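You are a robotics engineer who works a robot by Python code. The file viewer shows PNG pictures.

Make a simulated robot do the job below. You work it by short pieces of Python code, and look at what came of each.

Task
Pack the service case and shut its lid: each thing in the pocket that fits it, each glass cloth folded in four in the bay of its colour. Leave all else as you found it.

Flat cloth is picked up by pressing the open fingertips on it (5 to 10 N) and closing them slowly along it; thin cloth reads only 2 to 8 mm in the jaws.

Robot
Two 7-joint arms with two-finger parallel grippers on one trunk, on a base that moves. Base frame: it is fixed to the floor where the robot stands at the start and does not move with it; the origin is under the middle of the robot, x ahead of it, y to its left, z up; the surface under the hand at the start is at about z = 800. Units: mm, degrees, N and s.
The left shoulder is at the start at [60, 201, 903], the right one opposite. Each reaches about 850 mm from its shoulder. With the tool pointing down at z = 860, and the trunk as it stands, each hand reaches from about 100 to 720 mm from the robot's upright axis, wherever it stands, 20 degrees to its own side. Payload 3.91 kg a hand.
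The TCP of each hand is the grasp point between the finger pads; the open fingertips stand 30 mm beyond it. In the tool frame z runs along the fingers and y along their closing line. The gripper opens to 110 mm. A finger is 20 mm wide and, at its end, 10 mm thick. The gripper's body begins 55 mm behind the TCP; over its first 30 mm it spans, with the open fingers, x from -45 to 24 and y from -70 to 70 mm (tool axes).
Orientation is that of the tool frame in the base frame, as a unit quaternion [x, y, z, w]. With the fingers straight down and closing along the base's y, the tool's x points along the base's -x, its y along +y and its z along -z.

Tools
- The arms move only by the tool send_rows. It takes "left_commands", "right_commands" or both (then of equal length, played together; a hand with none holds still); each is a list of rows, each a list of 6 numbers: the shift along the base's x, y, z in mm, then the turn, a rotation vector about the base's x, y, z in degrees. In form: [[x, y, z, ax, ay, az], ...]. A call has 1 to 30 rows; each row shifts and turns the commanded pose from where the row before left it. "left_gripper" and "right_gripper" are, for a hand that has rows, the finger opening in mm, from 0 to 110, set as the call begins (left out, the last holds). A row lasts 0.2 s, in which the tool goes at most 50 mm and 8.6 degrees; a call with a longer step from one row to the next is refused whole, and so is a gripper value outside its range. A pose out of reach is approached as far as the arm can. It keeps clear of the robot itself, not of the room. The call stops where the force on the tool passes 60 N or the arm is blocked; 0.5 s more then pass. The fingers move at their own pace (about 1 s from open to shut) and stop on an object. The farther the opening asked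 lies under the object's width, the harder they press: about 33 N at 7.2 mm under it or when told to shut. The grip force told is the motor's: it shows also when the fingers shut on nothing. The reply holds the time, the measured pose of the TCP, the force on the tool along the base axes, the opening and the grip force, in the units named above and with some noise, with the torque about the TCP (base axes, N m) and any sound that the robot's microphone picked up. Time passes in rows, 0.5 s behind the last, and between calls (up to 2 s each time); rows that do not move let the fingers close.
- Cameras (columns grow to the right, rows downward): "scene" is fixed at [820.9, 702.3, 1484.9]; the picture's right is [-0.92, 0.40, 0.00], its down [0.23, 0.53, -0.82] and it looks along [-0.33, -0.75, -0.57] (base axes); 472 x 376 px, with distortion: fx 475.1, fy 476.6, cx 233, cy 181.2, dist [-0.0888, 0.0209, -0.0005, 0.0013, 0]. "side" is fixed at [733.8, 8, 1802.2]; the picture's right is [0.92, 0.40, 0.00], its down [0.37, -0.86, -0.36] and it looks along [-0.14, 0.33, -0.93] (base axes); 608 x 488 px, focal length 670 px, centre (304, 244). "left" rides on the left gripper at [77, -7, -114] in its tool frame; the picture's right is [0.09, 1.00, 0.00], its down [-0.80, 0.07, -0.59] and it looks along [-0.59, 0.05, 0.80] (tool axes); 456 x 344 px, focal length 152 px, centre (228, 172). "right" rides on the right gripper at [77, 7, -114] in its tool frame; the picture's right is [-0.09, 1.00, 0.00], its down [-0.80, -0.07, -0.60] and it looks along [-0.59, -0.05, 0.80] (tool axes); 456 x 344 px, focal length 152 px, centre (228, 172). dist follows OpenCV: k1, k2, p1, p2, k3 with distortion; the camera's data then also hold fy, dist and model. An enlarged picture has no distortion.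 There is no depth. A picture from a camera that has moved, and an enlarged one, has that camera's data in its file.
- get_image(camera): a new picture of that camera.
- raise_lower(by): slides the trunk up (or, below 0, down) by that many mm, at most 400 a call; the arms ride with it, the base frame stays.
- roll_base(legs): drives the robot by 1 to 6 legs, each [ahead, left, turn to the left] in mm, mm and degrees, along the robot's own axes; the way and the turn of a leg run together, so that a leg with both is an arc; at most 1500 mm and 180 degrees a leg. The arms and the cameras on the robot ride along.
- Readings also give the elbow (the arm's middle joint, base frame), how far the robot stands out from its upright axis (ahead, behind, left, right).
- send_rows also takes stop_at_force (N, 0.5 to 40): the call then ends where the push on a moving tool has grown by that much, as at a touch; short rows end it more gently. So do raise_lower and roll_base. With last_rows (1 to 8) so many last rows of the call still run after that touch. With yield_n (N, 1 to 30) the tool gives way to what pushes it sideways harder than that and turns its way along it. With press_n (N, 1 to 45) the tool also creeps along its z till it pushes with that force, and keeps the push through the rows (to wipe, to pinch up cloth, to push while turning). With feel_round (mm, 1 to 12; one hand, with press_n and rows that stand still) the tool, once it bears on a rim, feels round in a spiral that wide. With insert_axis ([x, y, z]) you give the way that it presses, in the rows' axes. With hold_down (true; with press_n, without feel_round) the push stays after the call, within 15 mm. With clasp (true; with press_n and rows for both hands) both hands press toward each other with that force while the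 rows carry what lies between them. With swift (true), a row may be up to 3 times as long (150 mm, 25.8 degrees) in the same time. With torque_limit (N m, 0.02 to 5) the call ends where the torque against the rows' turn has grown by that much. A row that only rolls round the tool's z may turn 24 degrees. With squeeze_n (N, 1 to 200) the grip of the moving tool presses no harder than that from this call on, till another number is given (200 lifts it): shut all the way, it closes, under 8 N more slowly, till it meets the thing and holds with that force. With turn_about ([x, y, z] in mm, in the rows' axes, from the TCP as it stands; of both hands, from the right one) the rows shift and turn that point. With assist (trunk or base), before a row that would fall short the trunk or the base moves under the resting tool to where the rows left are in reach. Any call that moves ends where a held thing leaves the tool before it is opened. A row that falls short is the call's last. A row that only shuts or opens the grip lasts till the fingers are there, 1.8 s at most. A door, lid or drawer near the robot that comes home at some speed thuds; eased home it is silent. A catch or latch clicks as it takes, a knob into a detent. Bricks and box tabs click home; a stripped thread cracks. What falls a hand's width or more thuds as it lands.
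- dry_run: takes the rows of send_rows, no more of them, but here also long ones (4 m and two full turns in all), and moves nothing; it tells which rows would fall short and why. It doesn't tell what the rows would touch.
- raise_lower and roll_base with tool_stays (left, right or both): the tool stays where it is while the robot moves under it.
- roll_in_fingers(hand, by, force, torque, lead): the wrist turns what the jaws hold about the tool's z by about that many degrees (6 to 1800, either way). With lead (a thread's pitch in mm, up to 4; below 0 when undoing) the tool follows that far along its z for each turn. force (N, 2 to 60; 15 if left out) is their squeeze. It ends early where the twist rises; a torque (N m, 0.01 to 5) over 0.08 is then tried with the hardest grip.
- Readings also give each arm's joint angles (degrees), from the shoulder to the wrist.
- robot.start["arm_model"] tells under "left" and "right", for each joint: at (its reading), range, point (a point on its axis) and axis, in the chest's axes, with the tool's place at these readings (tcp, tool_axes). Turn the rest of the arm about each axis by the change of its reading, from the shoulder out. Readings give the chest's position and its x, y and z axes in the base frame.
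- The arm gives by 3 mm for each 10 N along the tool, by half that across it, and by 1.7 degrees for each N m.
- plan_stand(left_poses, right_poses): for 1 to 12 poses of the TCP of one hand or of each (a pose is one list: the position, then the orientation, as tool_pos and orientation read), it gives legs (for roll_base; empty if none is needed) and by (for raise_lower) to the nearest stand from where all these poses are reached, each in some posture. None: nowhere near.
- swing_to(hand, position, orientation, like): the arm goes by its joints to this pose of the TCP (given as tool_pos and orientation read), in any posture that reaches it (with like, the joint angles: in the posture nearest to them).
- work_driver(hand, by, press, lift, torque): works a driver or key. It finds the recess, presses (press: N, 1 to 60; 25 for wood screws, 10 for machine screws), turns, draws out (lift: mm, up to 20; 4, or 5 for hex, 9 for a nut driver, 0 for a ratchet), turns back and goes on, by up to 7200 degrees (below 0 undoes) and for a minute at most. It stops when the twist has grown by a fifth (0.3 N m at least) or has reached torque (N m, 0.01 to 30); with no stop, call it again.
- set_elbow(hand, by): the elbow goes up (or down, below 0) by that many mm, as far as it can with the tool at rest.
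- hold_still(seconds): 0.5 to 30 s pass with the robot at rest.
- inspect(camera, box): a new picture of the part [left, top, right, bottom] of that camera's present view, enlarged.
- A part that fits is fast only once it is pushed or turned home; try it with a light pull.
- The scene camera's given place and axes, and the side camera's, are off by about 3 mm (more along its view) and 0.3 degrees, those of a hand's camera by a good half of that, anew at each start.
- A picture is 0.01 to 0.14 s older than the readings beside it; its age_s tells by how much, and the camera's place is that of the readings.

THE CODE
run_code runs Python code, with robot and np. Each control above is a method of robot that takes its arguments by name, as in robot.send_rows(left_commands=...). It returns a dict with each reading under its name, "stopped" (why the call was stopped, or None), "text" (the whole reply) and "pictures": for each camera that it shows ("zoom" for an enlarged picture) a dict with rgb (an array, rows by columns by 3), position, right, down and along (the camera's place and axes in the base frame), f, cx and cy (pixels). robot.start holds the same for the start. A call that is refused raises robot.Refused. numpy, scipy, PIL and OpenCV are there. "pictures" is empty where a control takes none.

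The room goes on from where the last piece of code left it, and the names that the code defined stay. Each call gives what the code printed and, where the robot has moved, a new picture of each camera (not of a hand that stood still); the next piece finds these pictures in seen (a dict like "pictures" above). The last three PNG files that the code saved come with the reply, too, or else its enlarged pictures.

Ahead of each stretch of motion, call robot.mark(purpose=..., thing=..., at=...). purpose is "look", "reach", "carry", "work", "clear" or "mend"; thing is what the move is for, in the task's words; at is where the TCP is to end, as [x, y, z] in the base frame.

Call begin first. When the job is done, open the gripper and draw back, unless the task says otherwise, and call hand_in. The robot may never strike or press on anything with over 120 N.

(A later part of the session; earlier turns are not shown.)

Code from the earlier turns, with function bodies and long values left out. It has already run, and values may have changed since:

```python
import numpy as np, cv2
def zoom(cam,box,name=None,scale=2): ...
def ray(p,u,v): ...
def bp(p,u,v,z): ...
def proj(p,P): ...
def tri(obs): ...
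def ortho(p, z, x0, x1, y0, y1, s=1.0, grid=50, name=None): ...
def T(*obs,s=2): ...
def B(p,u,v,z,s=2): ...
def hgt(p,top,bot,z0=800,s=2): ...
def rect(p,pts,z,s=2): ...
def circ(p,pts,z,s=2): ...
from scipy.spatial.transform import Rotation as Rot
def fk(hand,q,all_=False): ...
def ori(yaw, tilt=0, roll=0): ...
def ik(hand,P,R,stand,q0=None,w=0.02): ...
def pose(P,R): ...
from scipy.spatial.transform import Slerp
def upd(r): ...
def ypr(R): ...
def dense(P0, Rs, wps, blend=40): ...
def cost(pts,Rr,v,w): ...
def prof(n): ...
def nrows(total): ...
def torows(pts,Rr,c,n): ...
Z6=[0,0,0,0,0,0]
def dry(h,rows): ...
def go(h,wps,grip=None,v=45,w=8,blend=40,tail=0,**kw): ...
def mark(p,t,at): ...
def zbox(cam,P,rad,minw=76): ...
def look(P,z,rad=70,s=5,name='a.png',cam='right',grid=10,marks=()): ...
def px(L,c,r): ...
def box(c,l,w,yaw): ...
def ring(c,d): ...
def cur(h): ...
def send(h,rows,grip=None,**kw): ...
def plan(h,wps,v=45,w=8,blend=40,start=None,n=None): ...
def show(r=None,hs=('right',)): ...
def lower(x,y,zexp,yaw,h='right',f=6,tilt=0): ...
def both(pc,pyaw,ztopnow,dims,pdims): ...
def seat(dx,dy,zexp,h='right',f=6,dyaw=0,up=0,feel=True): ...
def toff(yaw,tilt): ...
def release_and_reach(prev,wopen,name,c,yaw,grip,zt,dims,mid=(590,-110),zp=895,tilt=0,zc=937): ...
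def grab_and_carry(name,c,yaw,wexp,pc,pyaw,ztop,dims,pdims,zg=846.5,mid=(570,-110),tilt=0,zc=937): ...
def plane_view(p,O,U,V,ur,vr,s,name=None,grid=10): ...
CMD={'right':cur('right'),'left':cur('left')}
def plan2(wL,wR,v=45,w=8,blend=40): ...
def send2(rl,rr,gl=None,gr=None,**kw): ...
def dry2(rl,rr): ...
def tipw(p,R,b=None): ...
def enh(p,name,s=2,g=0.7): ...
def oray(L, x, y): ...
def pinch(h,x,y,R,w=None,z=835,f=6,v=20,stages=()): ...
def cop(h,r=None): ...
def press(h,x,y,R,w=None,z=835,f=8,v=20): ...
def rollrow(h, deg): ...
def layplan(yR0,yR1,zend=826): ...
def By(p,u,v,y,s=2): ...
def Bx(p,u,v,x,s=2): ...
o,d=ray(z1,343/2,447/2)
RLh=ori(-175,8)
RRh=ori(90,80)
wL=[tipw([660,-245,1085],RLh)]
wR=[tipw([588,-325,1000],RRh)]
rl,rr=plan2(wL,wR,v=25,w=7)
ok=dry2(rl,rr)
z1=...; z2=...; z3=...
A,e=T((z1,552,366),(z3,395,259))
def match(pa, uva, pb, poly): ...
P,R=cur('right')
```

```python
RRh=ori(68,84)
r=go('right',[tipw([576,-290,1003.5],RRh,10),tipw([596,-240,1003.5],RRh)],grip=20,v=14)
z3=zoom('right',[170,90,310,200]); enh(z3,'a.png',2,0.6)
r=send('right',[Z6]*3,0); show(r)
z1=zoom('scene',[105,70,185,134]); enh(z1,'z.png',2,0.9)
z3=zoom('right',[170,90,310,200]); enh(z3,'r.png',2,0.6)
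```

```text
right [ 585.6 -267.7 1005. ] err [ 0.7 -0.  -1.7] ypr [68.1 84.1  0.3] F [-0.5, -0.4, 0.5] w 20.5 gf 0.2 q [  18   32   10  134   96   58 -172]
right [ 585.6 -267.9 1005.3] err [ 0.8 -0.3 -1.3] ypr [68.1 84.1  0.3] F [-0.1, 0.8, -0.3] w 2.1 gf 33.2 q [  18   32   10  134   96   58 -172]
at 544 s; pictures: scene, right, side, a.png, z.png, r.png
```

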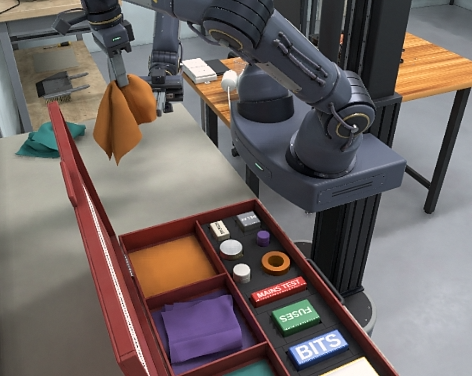

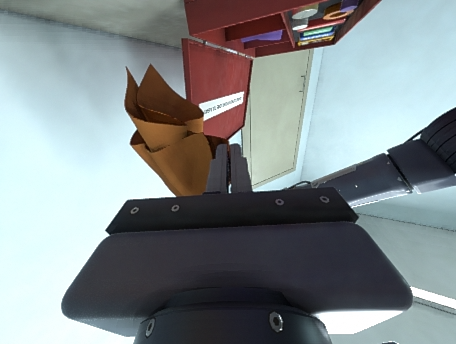

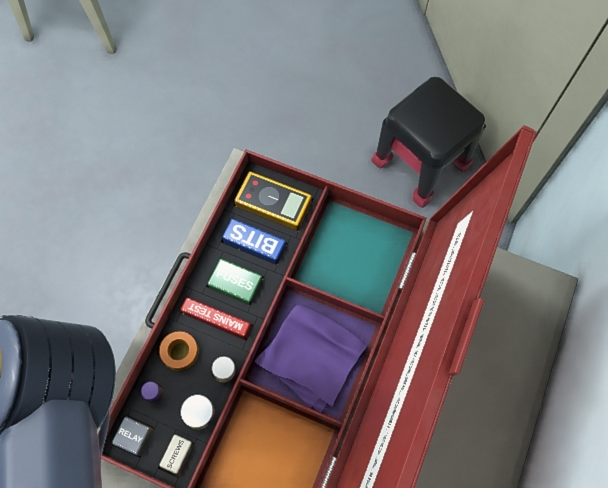

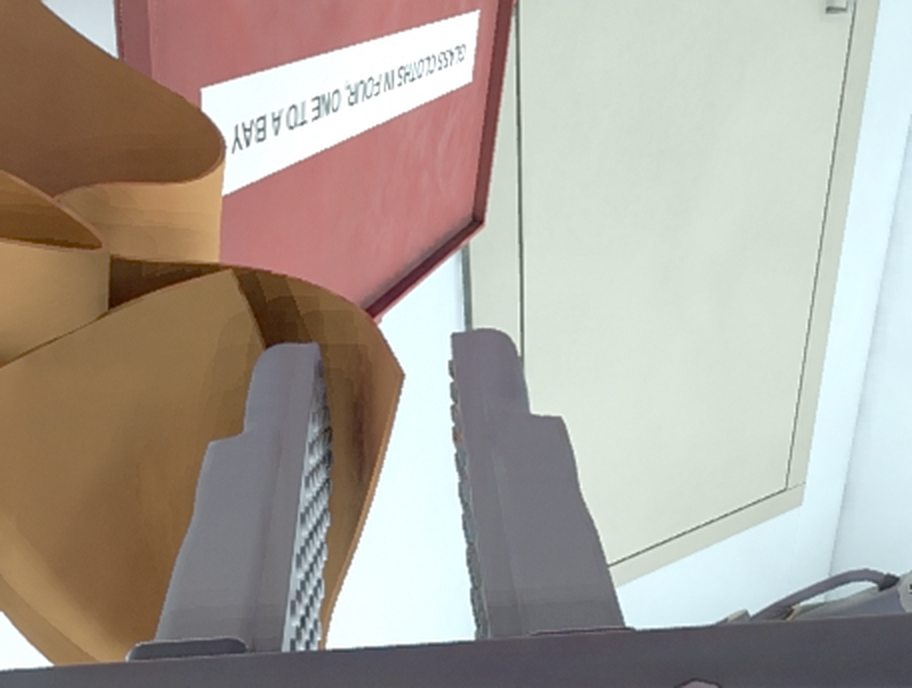

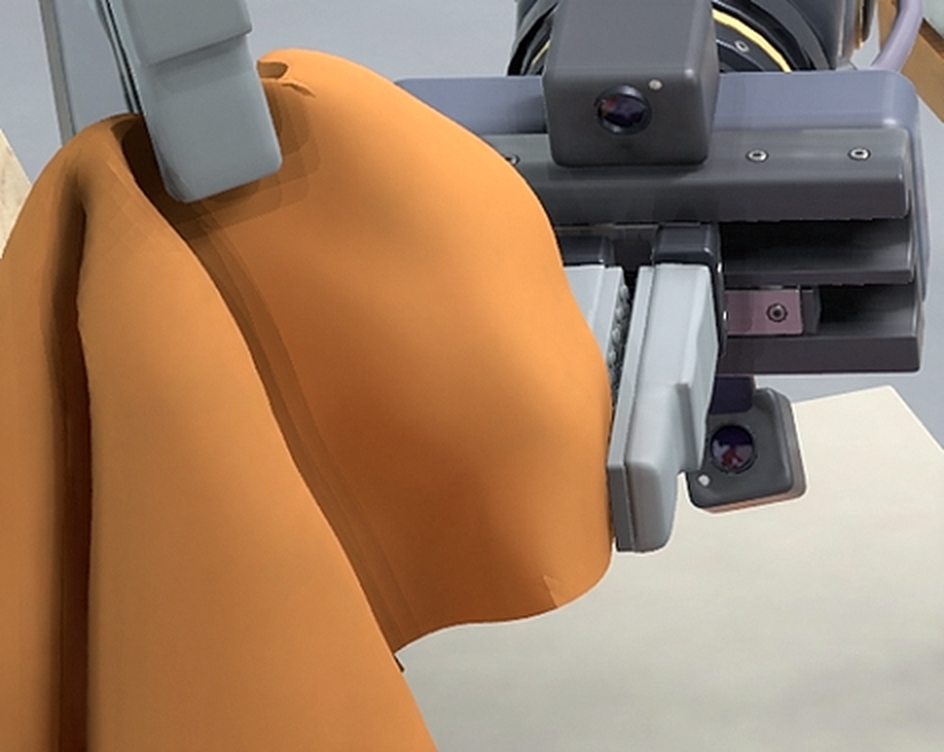

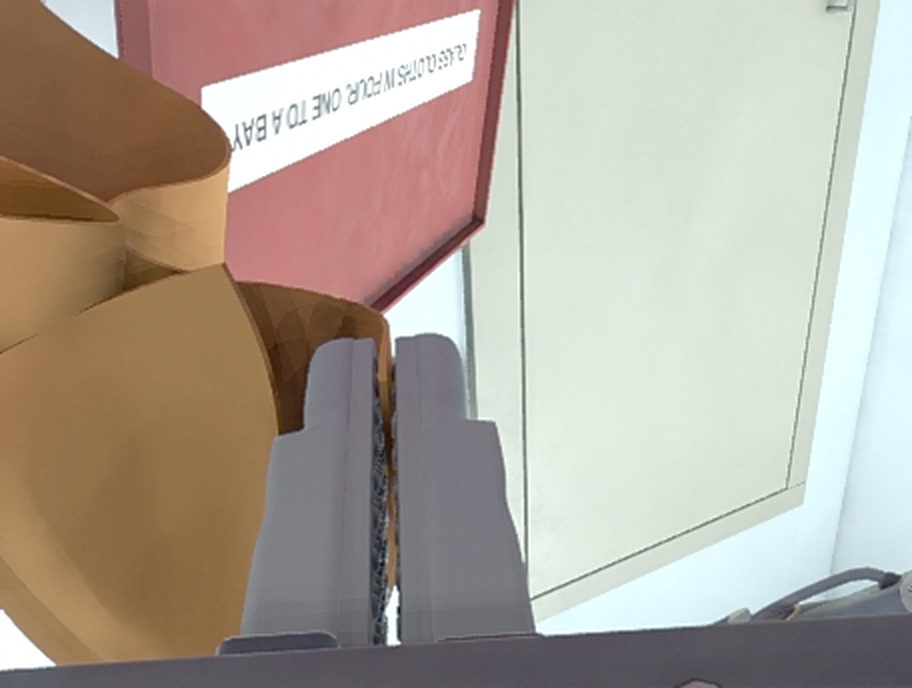

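```python
RLh=ori(-90,70); RRh=ori(90,0)
wL=[tipw([662,-215,1125],ori(-160,10),20),tipw([640,-120,1080],ori(-120,35),40),tipw([605,-150,975],RLh)]
wR=[tipw([596,-300,1030],ori(80,65),30),tipw([600,-330,1175],RRh)]
rl,rr=plan2(wL,wR,v=30,w=7)
rl=[Z6]*2+rl; rr=[Z6]*2+rr
ok=dry2(rl,rr); print(len(rl),ok)
if ok:
    r=send2(rl+[Z6]*2,rr+[Z6]*2,24); show(r,('left','right'))
    z1=zoom('scene',[70,20,250,200]); enh(z1,'z.png',2,0.9)
    z3=zoom('right',[130,60,330,210]); enh(z3,'r.png',2,0.8)
    z2=zoom('left',[130,60,330,210]); enh(z2,'l.png',2,0.7)
```

```text
20 True
left [ 603.8 -120.8  980.2] err [-1.1  1.  -5.1] ypr [-89.6  69.6  -0.2] F [0.4, 0.6, -0.4] w 23.5 gf 0.0 q [  55   47   56  113   17   45 -110]
right [ 601.2 -328.5 1201.6] err [ 1.2  1.5 -3.4] ypr [89.5  0.1  0.1] F [0.7, -0.4, 1.0] w 2.1 gf 33.4 q [-22  16  11  79 -20  97 -56]
at 550 s; pictures: scene, right, left, side, z.png, r.png, l.png
```

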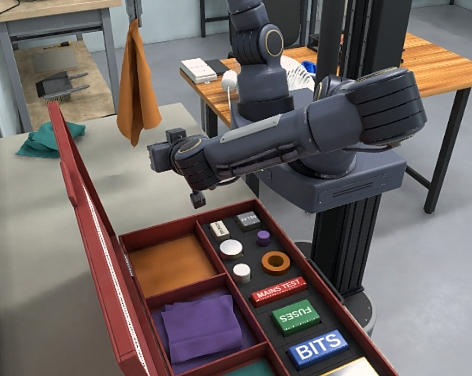

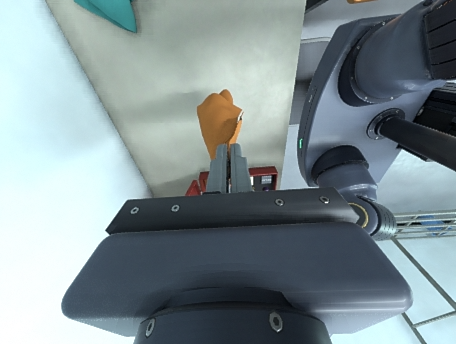

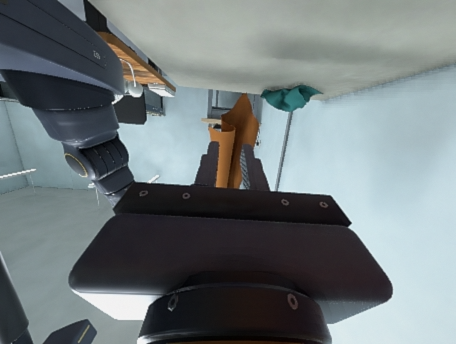

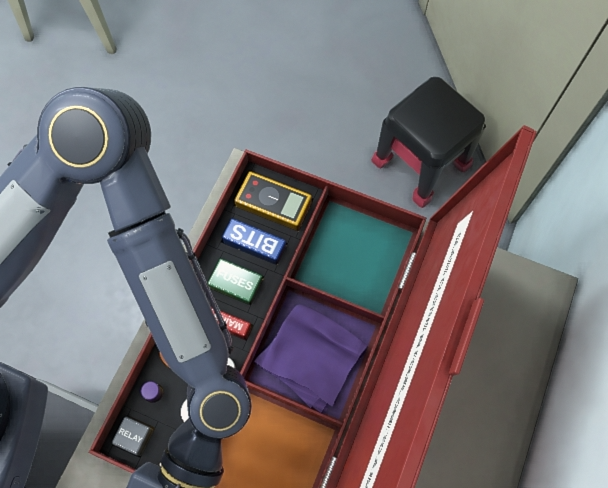

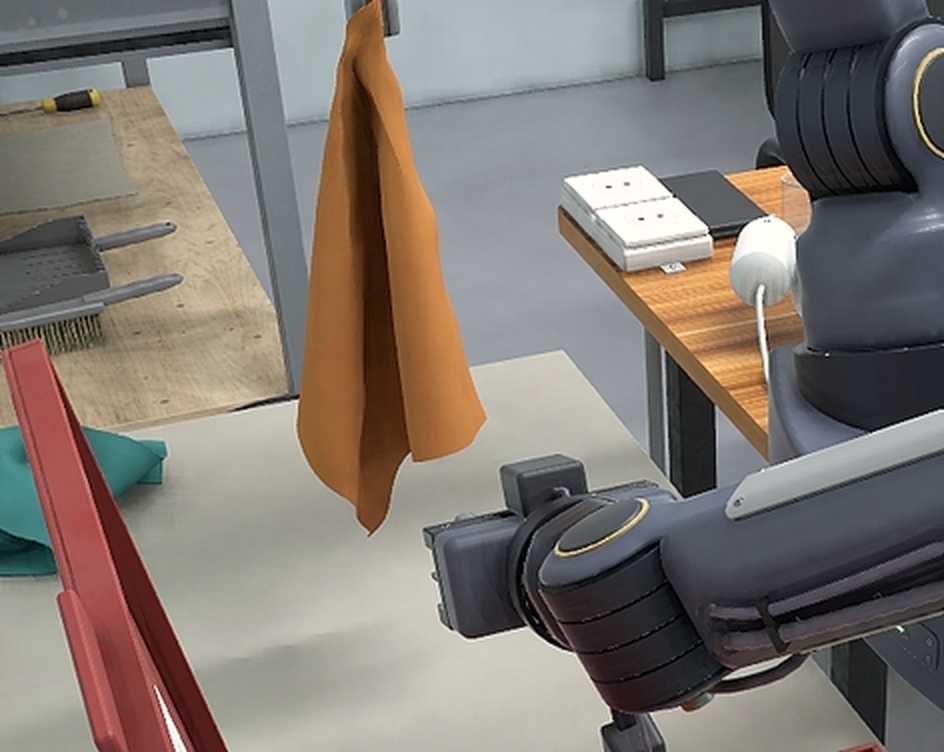

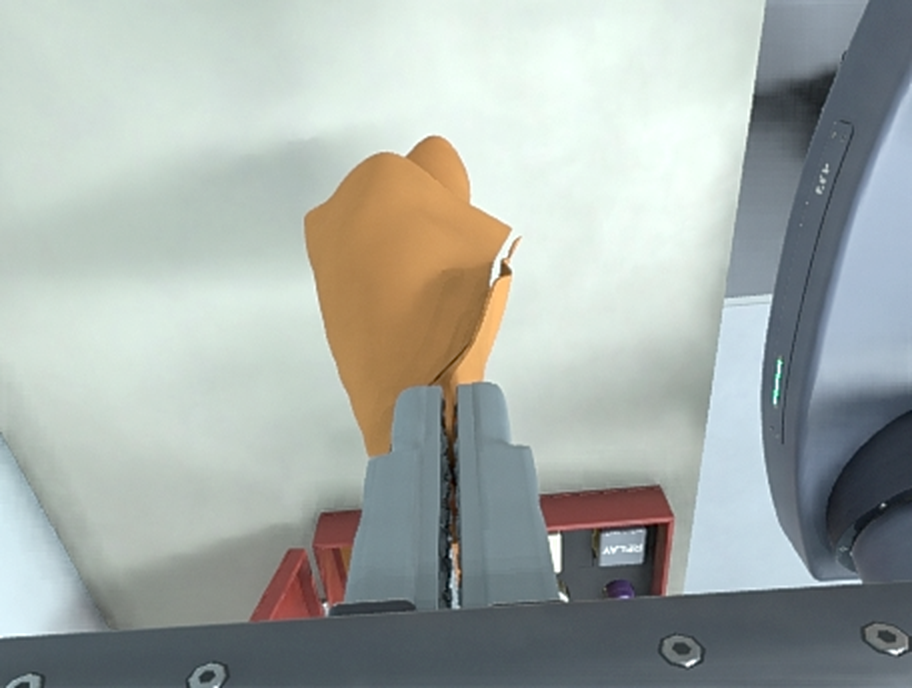

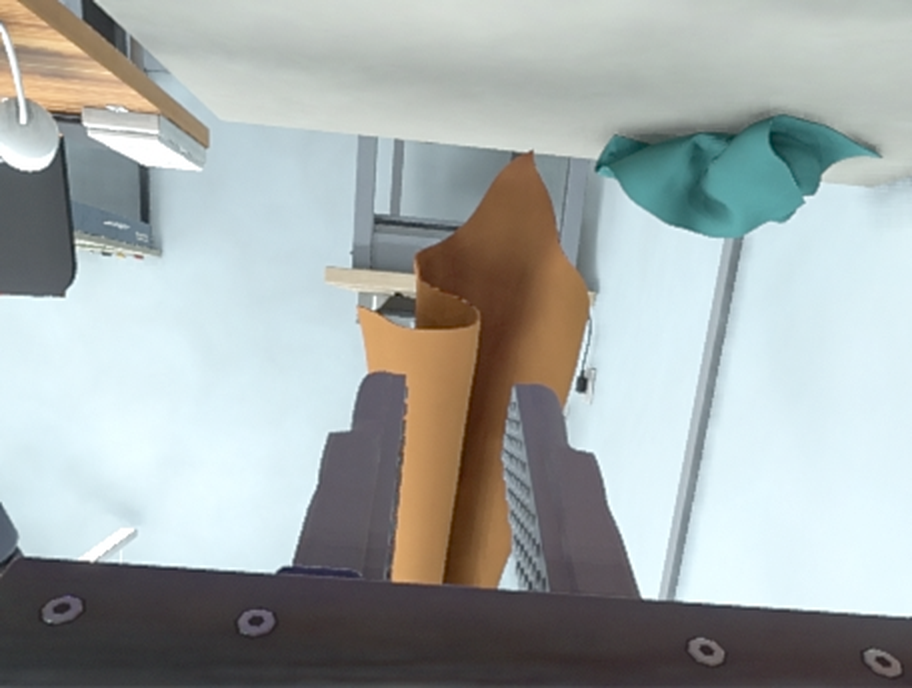

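```python
print(T((z1,486,418),(z2,358,307)), T((z1,486,418),(z2,358,307),(z3,520,237)))
print('bottom',T((z1,371,536),(z2,531,152)))
za=zoom('scene',[120,85,180,145]); enh(za,'z.png',2,0.9)
zb=zoom('left',[195,100,255,160]); enh(zb,'l.png',2,0.8)
zc=zoom('right',[205,90,265,150]); enh(zc,'r.png',2,0.9)
```

```text
(array([ 566.6, -307.4,  948.2]), [array([-1.3,  0.6]), array([-1.9,  0.4])]) (array([ 566.3, -306.2,  948.5]), [array([-0.9,  0.8]), array([-2.3,  0.8]), array([-0.9, -0.2])])
bottom (array([ 638.9, -323.6,  876.1]), [array([-0.4,  0.5]), array([-0.7,  0.6])])
at 550 s; pictures: z.png, l.png, r.png
```

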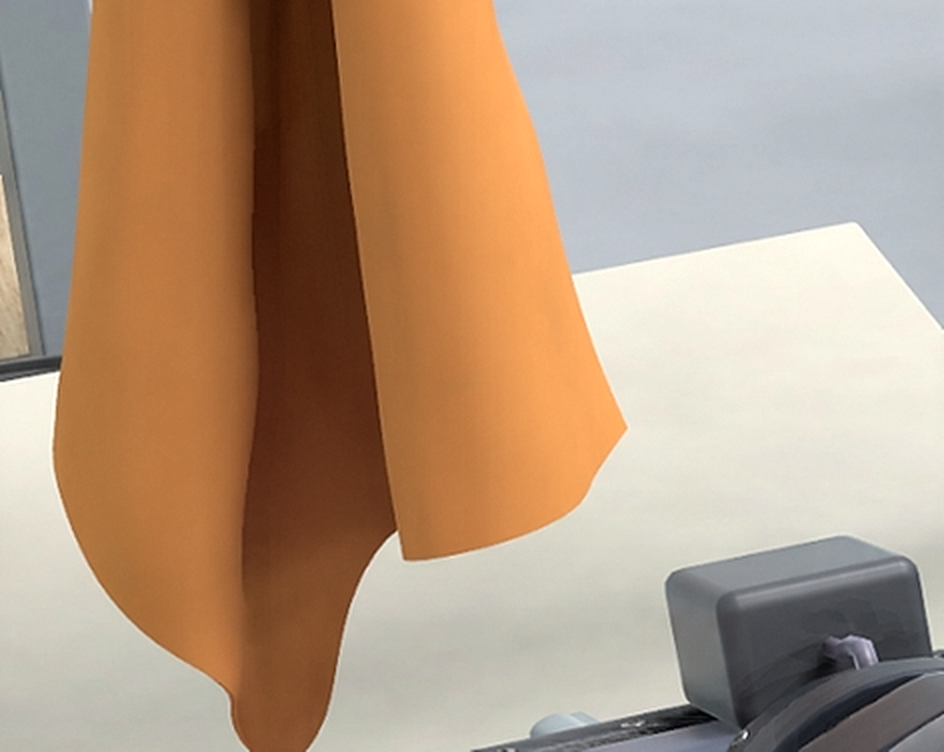

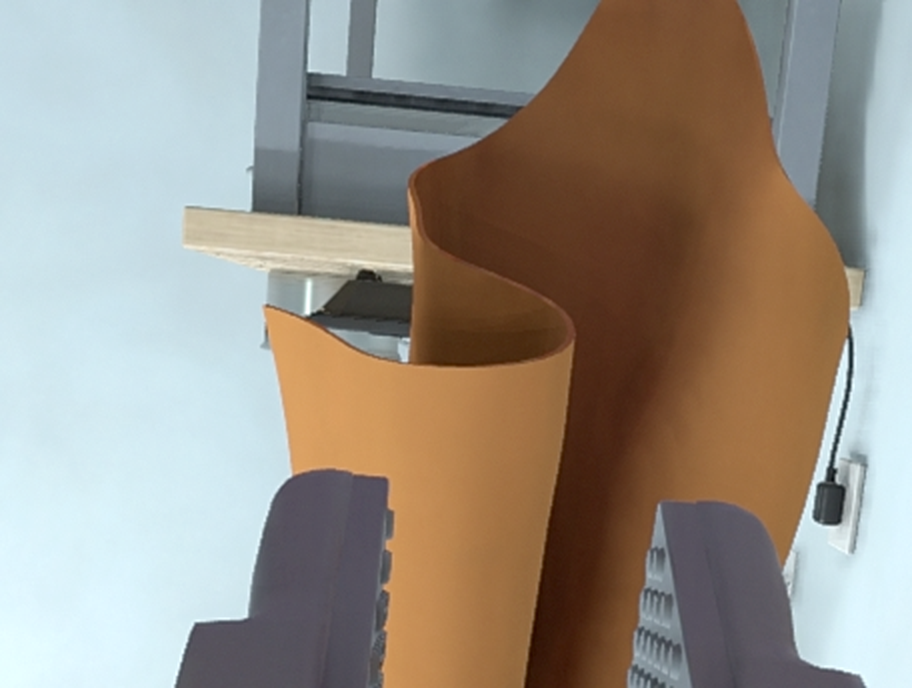

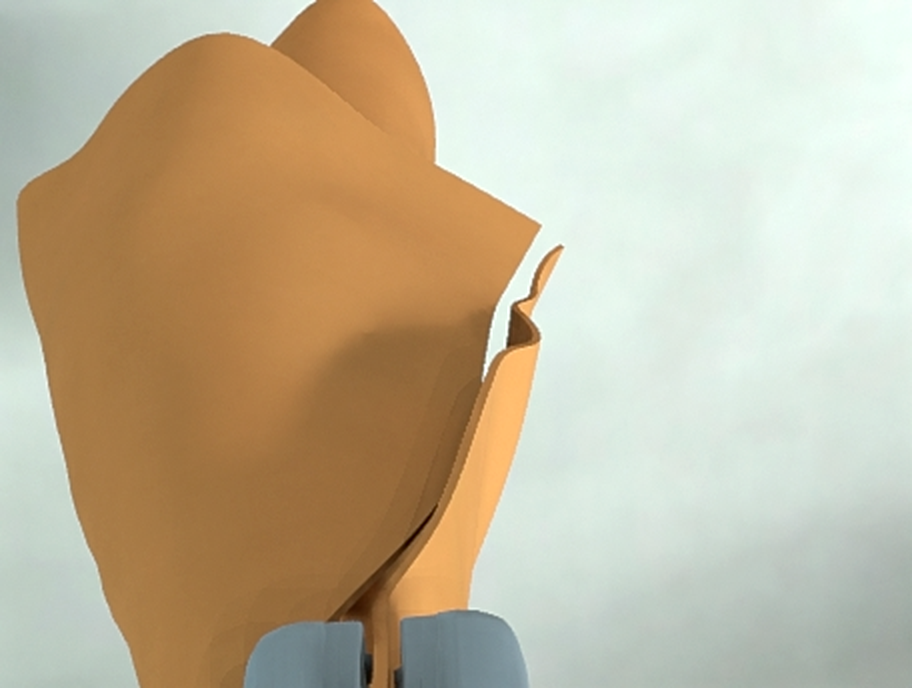

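```python
C=np.array([566.3,-306.2,948.5])
for uv in ((597,470),(580,505),(520,535)): print(match(za,uv,zb,[(266,307),(310,320),(350,350),(400,364),(480,366),(550,356)]))
for uv in ((600,360),(572,275)): print(match(za,uv,zb,[(266,307),(280,390),(293,472)]))
P,R=cur('right'); tip=P+30*R.apply([0,0,1])
off=Rot.from_euler('z',-155,degrees=True).apply(C-tip); print(off)
newtip=np.array([603,-205,968])-off; print(newtip)
RRh=ori(-65,0)
rows=plan('right',[tipw((tip+newtip)/2+[0,0,3],ori(12.5)),tipw(newtip+[0,0,3],RRh)],v=25,w=8)
d=robot.dry_run(right_commands=rows[:30]); print(len(rows),d['text'])
if 'every row' in d['text']:
    r=send('right',rows+[Z6]*3); show(r)
    za=zoom('scene',[110,70,210,170]); enh(za,'z.png',2,0.9)
    zb=zoom('left',[180,90,290,190]); enh(zb,'l.png',2,0.8)
    zc=zoom('right',[185,70,285,170]); enh(zc,'r.png',2,0.9)
```

```text
(np.float64(0.2), array([ 574.9, -292.7,  948.6]), array([299., 317.]))
(np.float64(0.1), array([ 583.7, -273.4,  952.4]), array([345., 346.]))
(np.float64(0.5), array([ 597.8, -264. ,  953.8]), array([433., 365.]))
(np.float64(5.7), array([ 574.7, -287.2,  974.1]), array([293., 472.]))
(np.float64(10.2), array([ 571.7, -317.8,  977.1]), array([293., 472.]))
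[  40.95366149   -5.43421187 -223.06002727]
[ 562.04633851 -199.56578813 1191.06002727]
22 every row is in reach
right [ 562.  -200.3 1220.5] err [-0.1 -0.8 -3.6] ypr [-65.3   0.1  -0.2] F [-0.1, -0.3, -0.7] w 2.1 gf 32.7 q [-52  25  -7  70 -11  99 110]
at 557 s; pictures: scene, right, side, z.png, l.png, r.png
```

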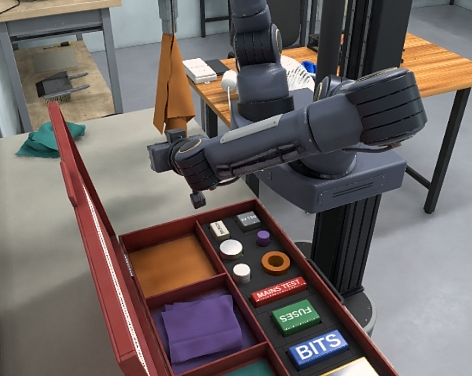

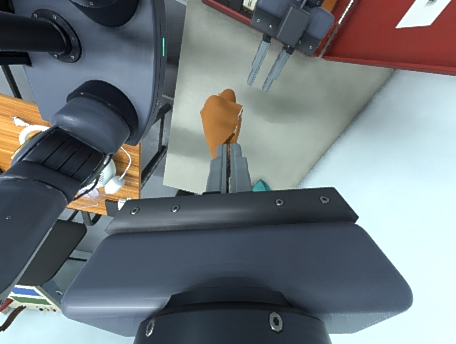

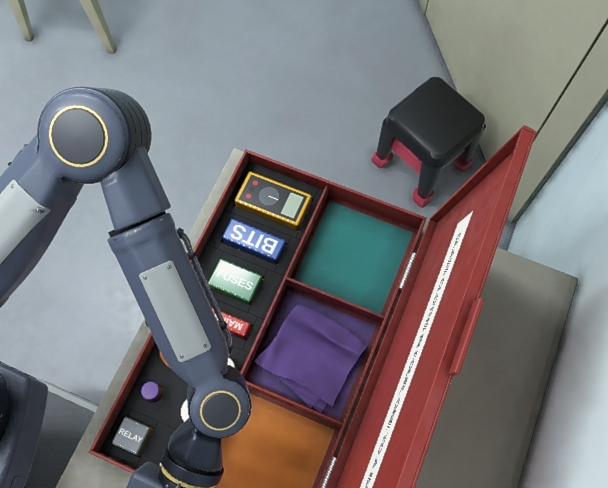

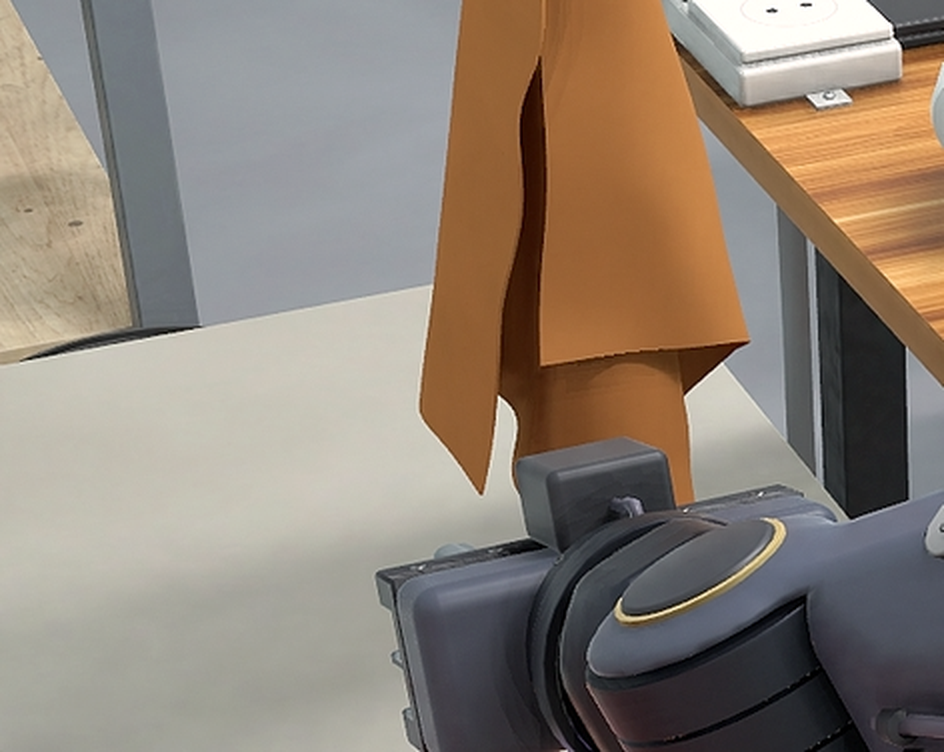

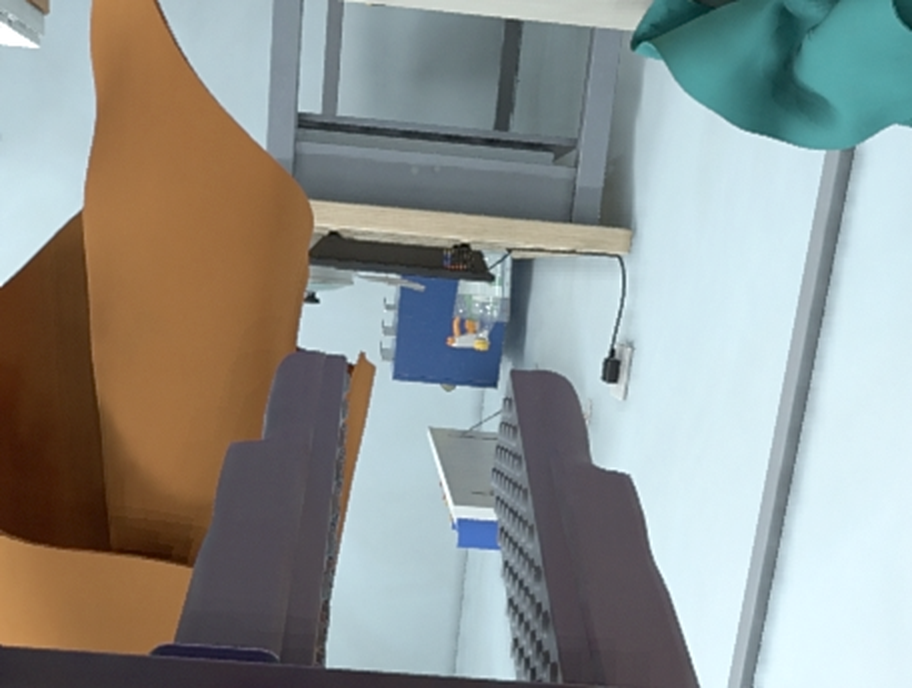

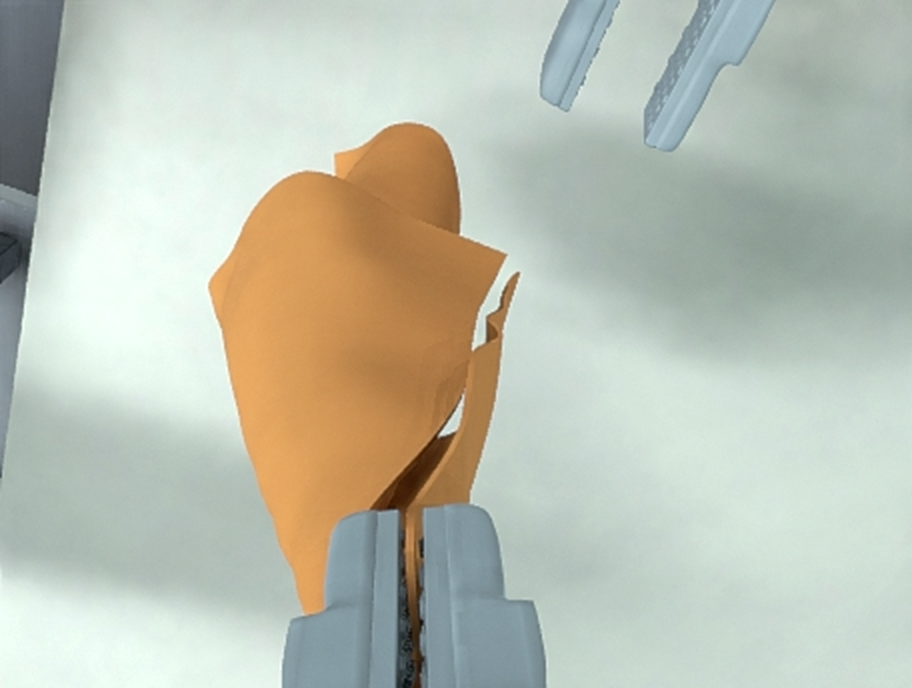

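```python
print('target',T((za,482,494),(zc,520,272)),T((za,482,494),(zc,520,272),(zb,375,367)),T((za,482,494),(zb,362,353)))
print('other',T((za,541,365),(zc,507,256)))
for uv in ((455,455),(422,415)): print(match(za,uv,zb,[(375,367),(362,353),(350,365),(340,380)]), match(za,uv,zc,[(520,272),(505,320),(495,400),(470,505)]))
for uv in ((495,420),(503,330)): print(match(za,uv,zc,[(520,272),(502,295),(500,310),(487,315),(500,335),(473,350),(460,420)]))
```

```text
target (array([ 600. , -201.3,  966.4]), [array([-3.5, -0.6]), array([-2.2, -2.3])]) (array([ 599.6, -200.9,  967.3]), [array([-2.7, -1.8]), array([-2.4, -2.8]), array([ 2.1, -1.1])]) (array([ 596.8, -202.6,  965.1]), [array([ 1.3, -0.7]), array([ 2.1, -0.7])])
other (array([ 584.4, -188.2, 1012.4]), [array([-7.3, -1.3]), array([-5.1, -5.4])])
(np.float64(2.4), array([ 599.6, -220.7,  969.5]), array([375., 367.])) (np.float64(0.2), array([ 601.9, -214. ,  973.1]), array([508., 312.]))
(np.float64(7.0), array([ 601.2, -246.2,  971.5]), array([375., 367.])) (np.float64(0.2), array([ 606.1, -232.8,  978.1]), array([498., 373.]))
(np.float64(7.0), array([ 595.3, -195.9,  992.7]), array([520., 272.]))
(np.float64(3.5), array([ 590.8, -190.4, 1023.2]), array([519., 273.]))
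at 557 s; pictures: none, as the robot has not moved
```

```python
RLh=ori(-90,84)
r=go('left',[tipw([600.5,-180,983],RLh,10),tipw([600.5,-223,983],RLh)],v=14)
zb=zoom('left',[180,90,290,190]); enh(zb,'a.png',2,0.8)
r=send('left',[Z6]*3,0); show(r,('left',))
zb=zoom('left',[180,90,290,190]); enh(zb,'l.png',2,0.8)
zc=zoom('right',[185,70,285,170]); enh(zc,'r.png',2,0.9)
```

```text
left [ 599.1 -192.1  982.3] err [-1.4  1.1 -3.8] ypr [-89.8  83.8   0.2] F [0.8, -0.8, 0.6] w 23.5 gf 0.1 q [  52   64   60  115   21   34 -117]
left [ 599.3 -192.6  982.1] err [-1.2  0.5 -4. ] ypr [-89.8  83.8   0.1] F [-0.5, -0.1, 0.4] w 2.0 gf 32.8 q [  52   63   60  115   21   34 -117]
at 562 s; pictures: scene, left, side, a.png, l.png, r.png
```

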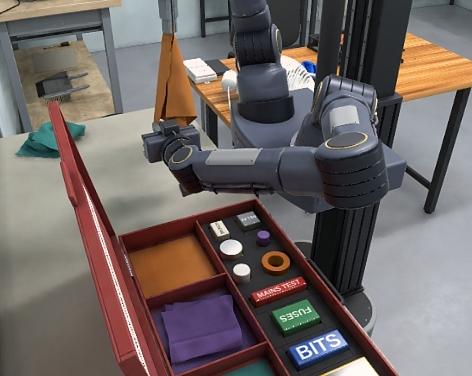

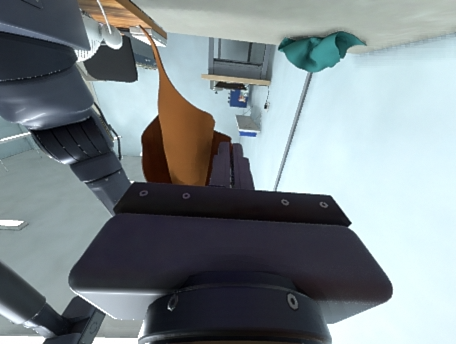

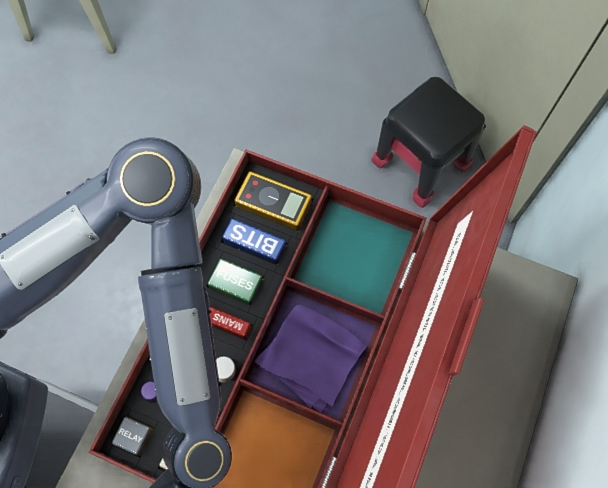

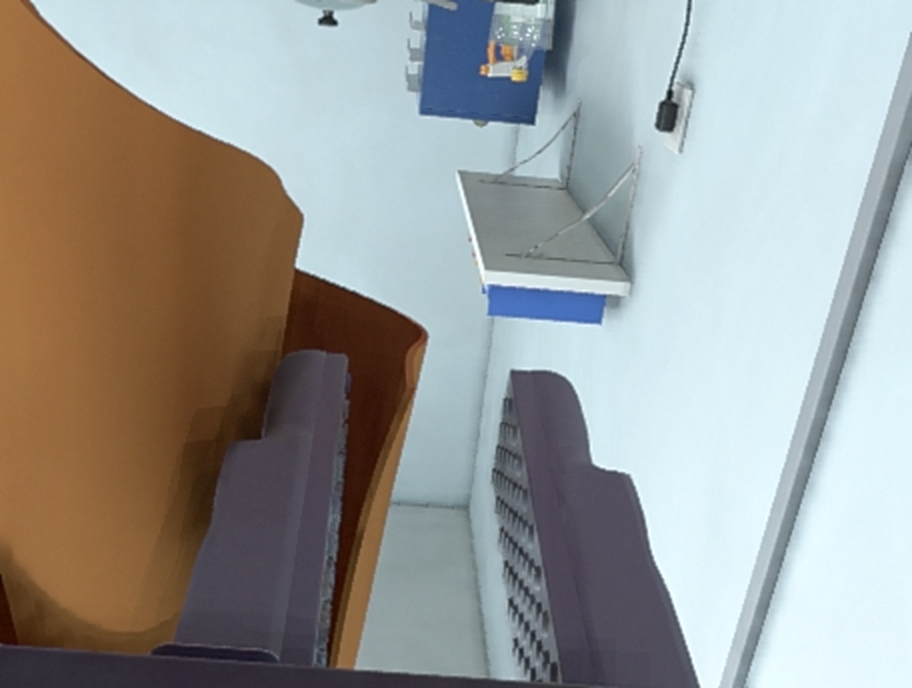

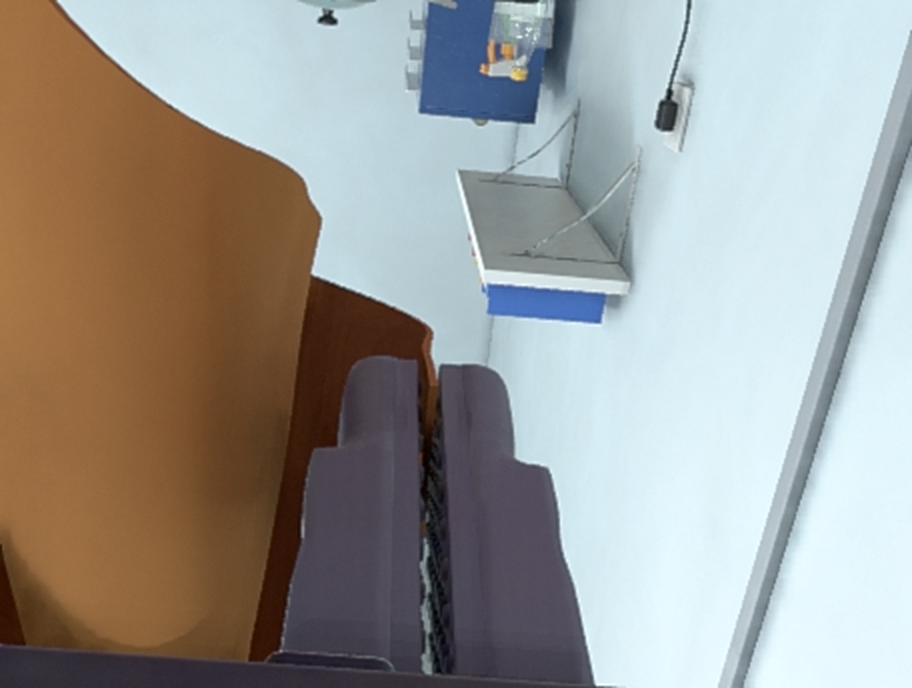

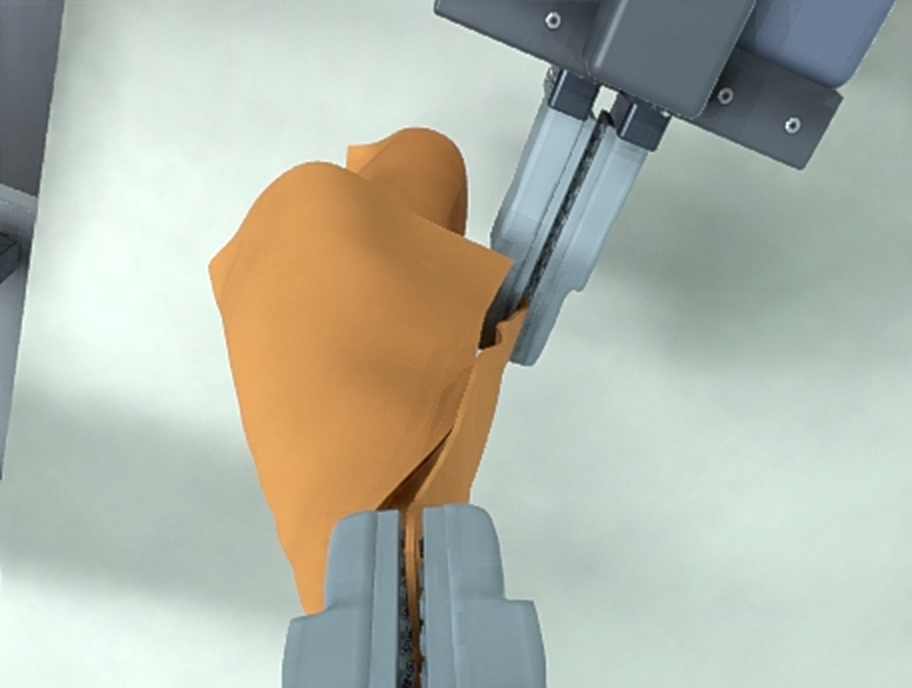

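```python
def tipof(h):
    P,R=CMD[h]; return np.array(P)+30*R.apply([0,0,1])
def spread(M1,L1,RL1,RR1,M2=None,n=6):
    a,b=tipof('left'),tipof('right'); M0=(a+b)/2; d0=a-b; L0=np.linalg.norm(d0); d0/=L0; d1=np.array([0,1.,0])
    om=np.arccos(d0@d1); sl=Slerp([0,1],Rot.concatenate([CMD['left'][1],RL1])); sr=Slerp([0,1],Rot.concatenate([CMD['right'][1],RR1]))
    wL=[];wR=[]
    for t in np.linspace(0,1,n+1)[1:]:
        d=(np.sin((1-t)*om)*d0+np.sin(t*om)*d1)/np.sin(om); M=M0+(np.array(M1)-M0)*t; L=L0+(L1-L0)*min(1,2*t)
        wL.append(tipw(M+d*L/2,sl(t),12)); wR.append(tipw(M-d*L/2,sr(t),12))
    if M2 is not None:
        wL.append(tipw(np.array(M2)+d1*L1/2,RL1)); wR.append(tipw(np.array(M2)-d1*L1/2,RR1))
    return wL,wR
def sync2(wL,wR,v=25,w=7):
    # both hands pass their waypoints together
    out={}
    S={h:[(np.array(CMD[h][0],float),CMD[h][1])] for h in ('left','right')}
    for h,wp in (('left',wL),('right',wR)):
        for x in wp: S[h].append((np.array(x[0],float),x[1] if len(x)>1 and x[1] is not None else S[h][-1][1]))
    c=[0]
    for i in range(len(wL)):
        c.append(c[-1]+1e-6+max(max(np.linalg.norm(S[h][i+1][0]-S[h][i][0])/v,np.degrees((S[h][i+1][1]*S[h][i][1].inv()).magnitude())/w) for h in S))
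    c=np.array(c); n=nrows(c[-1])
    return [torows(np.array([s[0] for s in S[h]]),Rot.concatenate([s[1] for s in S[h]]),c,n) for h in ('left','right')]
RLh=ori(-90,0); RRh=ori(-90,-48)
wL,wR=spread([670,-295,1090],208,RLh,RRh,[780,-300,1085])
rl,rr=sync2(wL,wR,v=26,w=7)
ok=dry2(rl,rr); print(len(rl),ok)
if ok:
    r=send2(rl+[Z6]*3,rr+[Z6]*3); show(r,('left','right'))
    za=zoom('scene',[10,40,200,200]); enh(za,'z.png',2,0.9)
    zb=zoom('left',[150,70,310,200]); enh(zb,'l.png',2,0.8)
    pr=robot.get_image(camera='right')['pictures']['right']; enh(pr,'r.png',2,0.9)
```

```text
19 True
left [ 777.5 -199.8 1112.3] err [-2.5 -3.8 -2.7] ypr [-89.7  -0.5   0.6] F [0.0, -4.2, 0.0] w 2.0 gf 32.7 q [-19  54  22  40 -35  99 -58]
right [ 780.9 -426.1 1101.2] err [ 0.9  0.2 -3.9] ypr [-90.1 -48.4   0.1] F [0.6, 3.2, 0.4] w 2.1 gf 33.0 q [  1  42 -18  54  39  93  75]
at 569 s; pictures: scene, right, left, side, z.png, l.png, r.png
```

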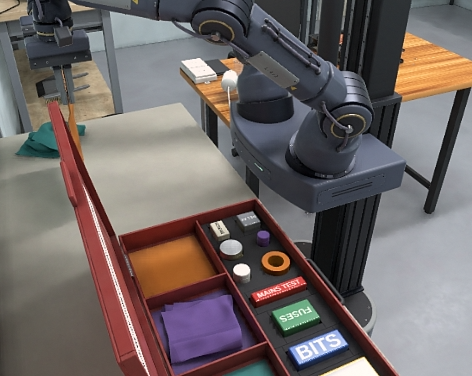

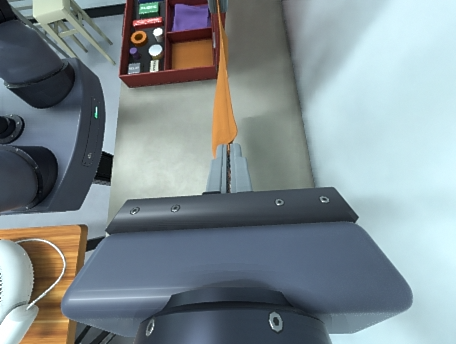

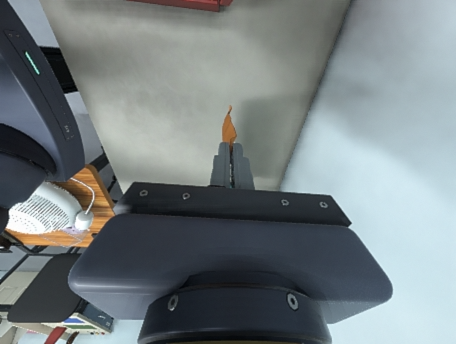

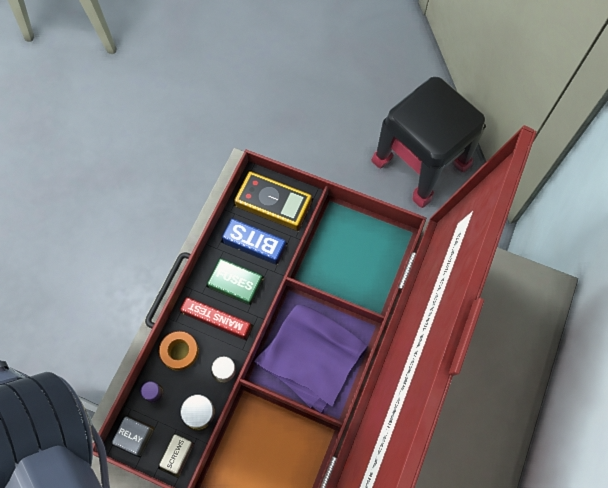

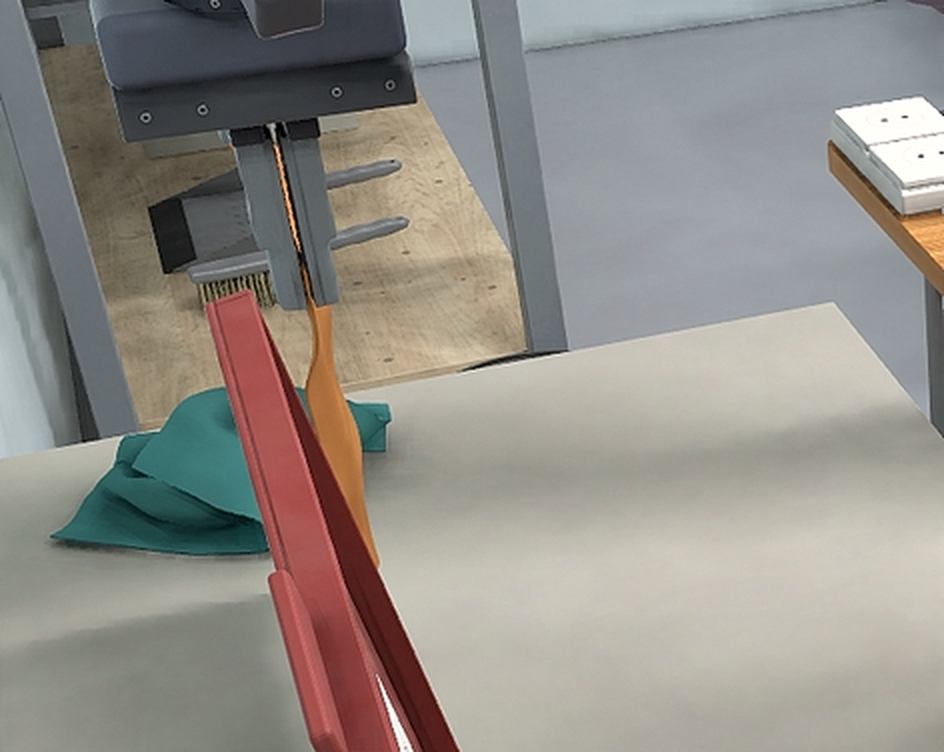

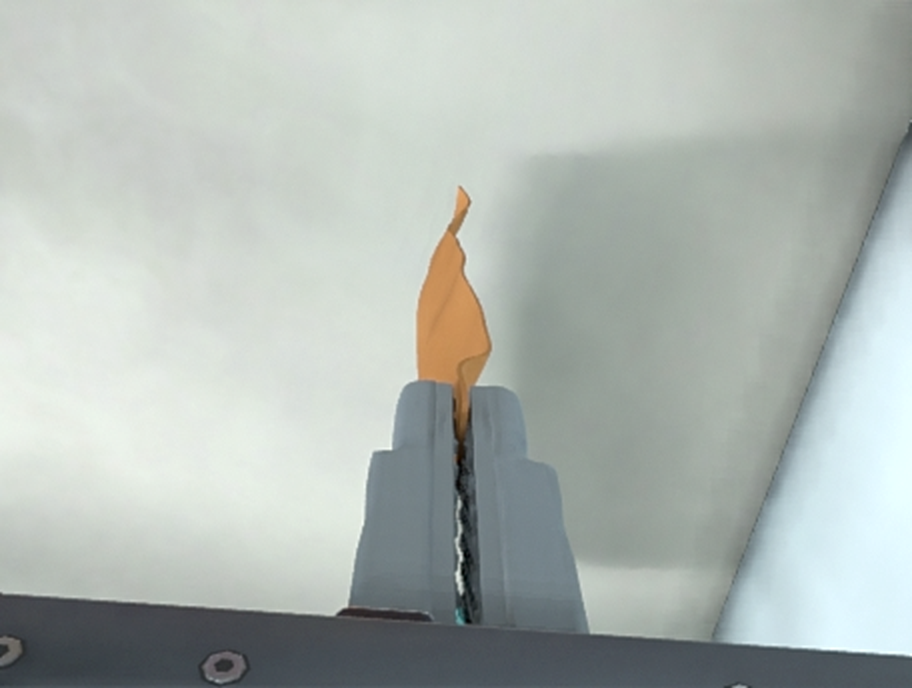

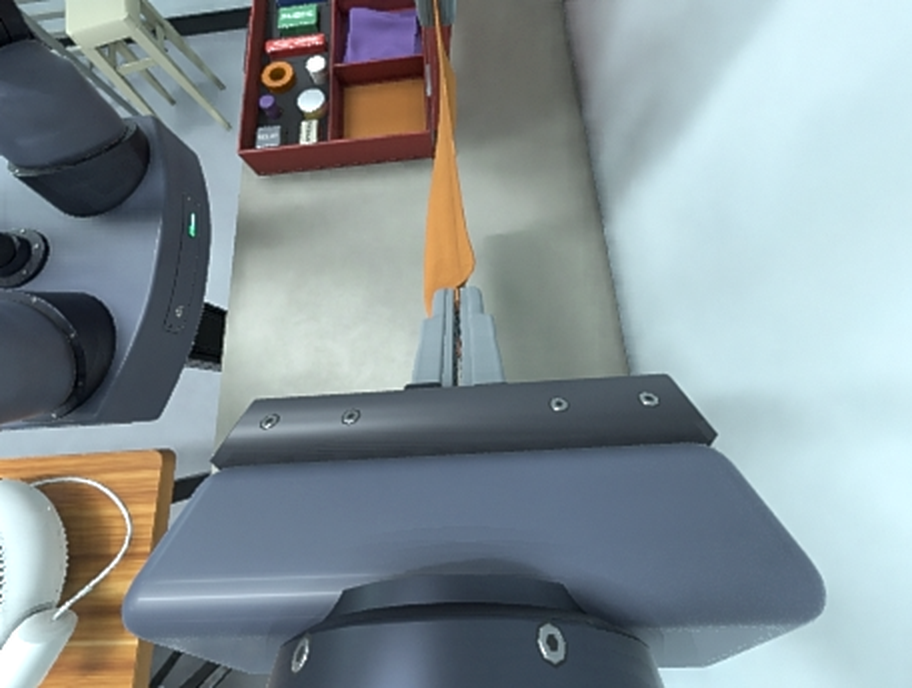

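```python
path=[(790,1040),(760,1026),(710,1010),(650,975)]
wL=[tipw([x,-199,z+3],RLh,18) for x,z in path]; wR=[tipw([x,-402,z+3],RRh,18) for x,z in path]
rl,rr=plan2(wL,wR,v=15)
mark('work','orange glass cloth',[520,-199,852])
r=send2(rl,rr); show(r,('left','right'))
za=zoom('scene',[50,100,200,220]); enh(za,'z.png',2,0.9)
zb=zoom('left',[190,70,350,200]); enh(zb,'l.png',2,0.8)
zc=zoom('right',[170,0,370,170]); enh(zc,'r.png',2,0.8)
```

```text
left [ 647.5 -199.3 1004.3] err [-2.5 -0.3 -3.7] ypr [-90.2  -0.1   0.1] F [-0.4, -2.1, 0.1] w 2.0 gf 33.1 q [-14  38  24  90 -34  70 -40]
right [ 650.4 -425.   994.2] err [ 0.5 -0.7 -3.9] ypr [-90.1 -48.1  -0.1] F [0.1, 2.1, 0.2] w 2.1 gf 33.1 q [  1  28 -20  97  38  72  52]
at 573 s; pictures: scene, right, left, side, z.png, l.png, r.png
```

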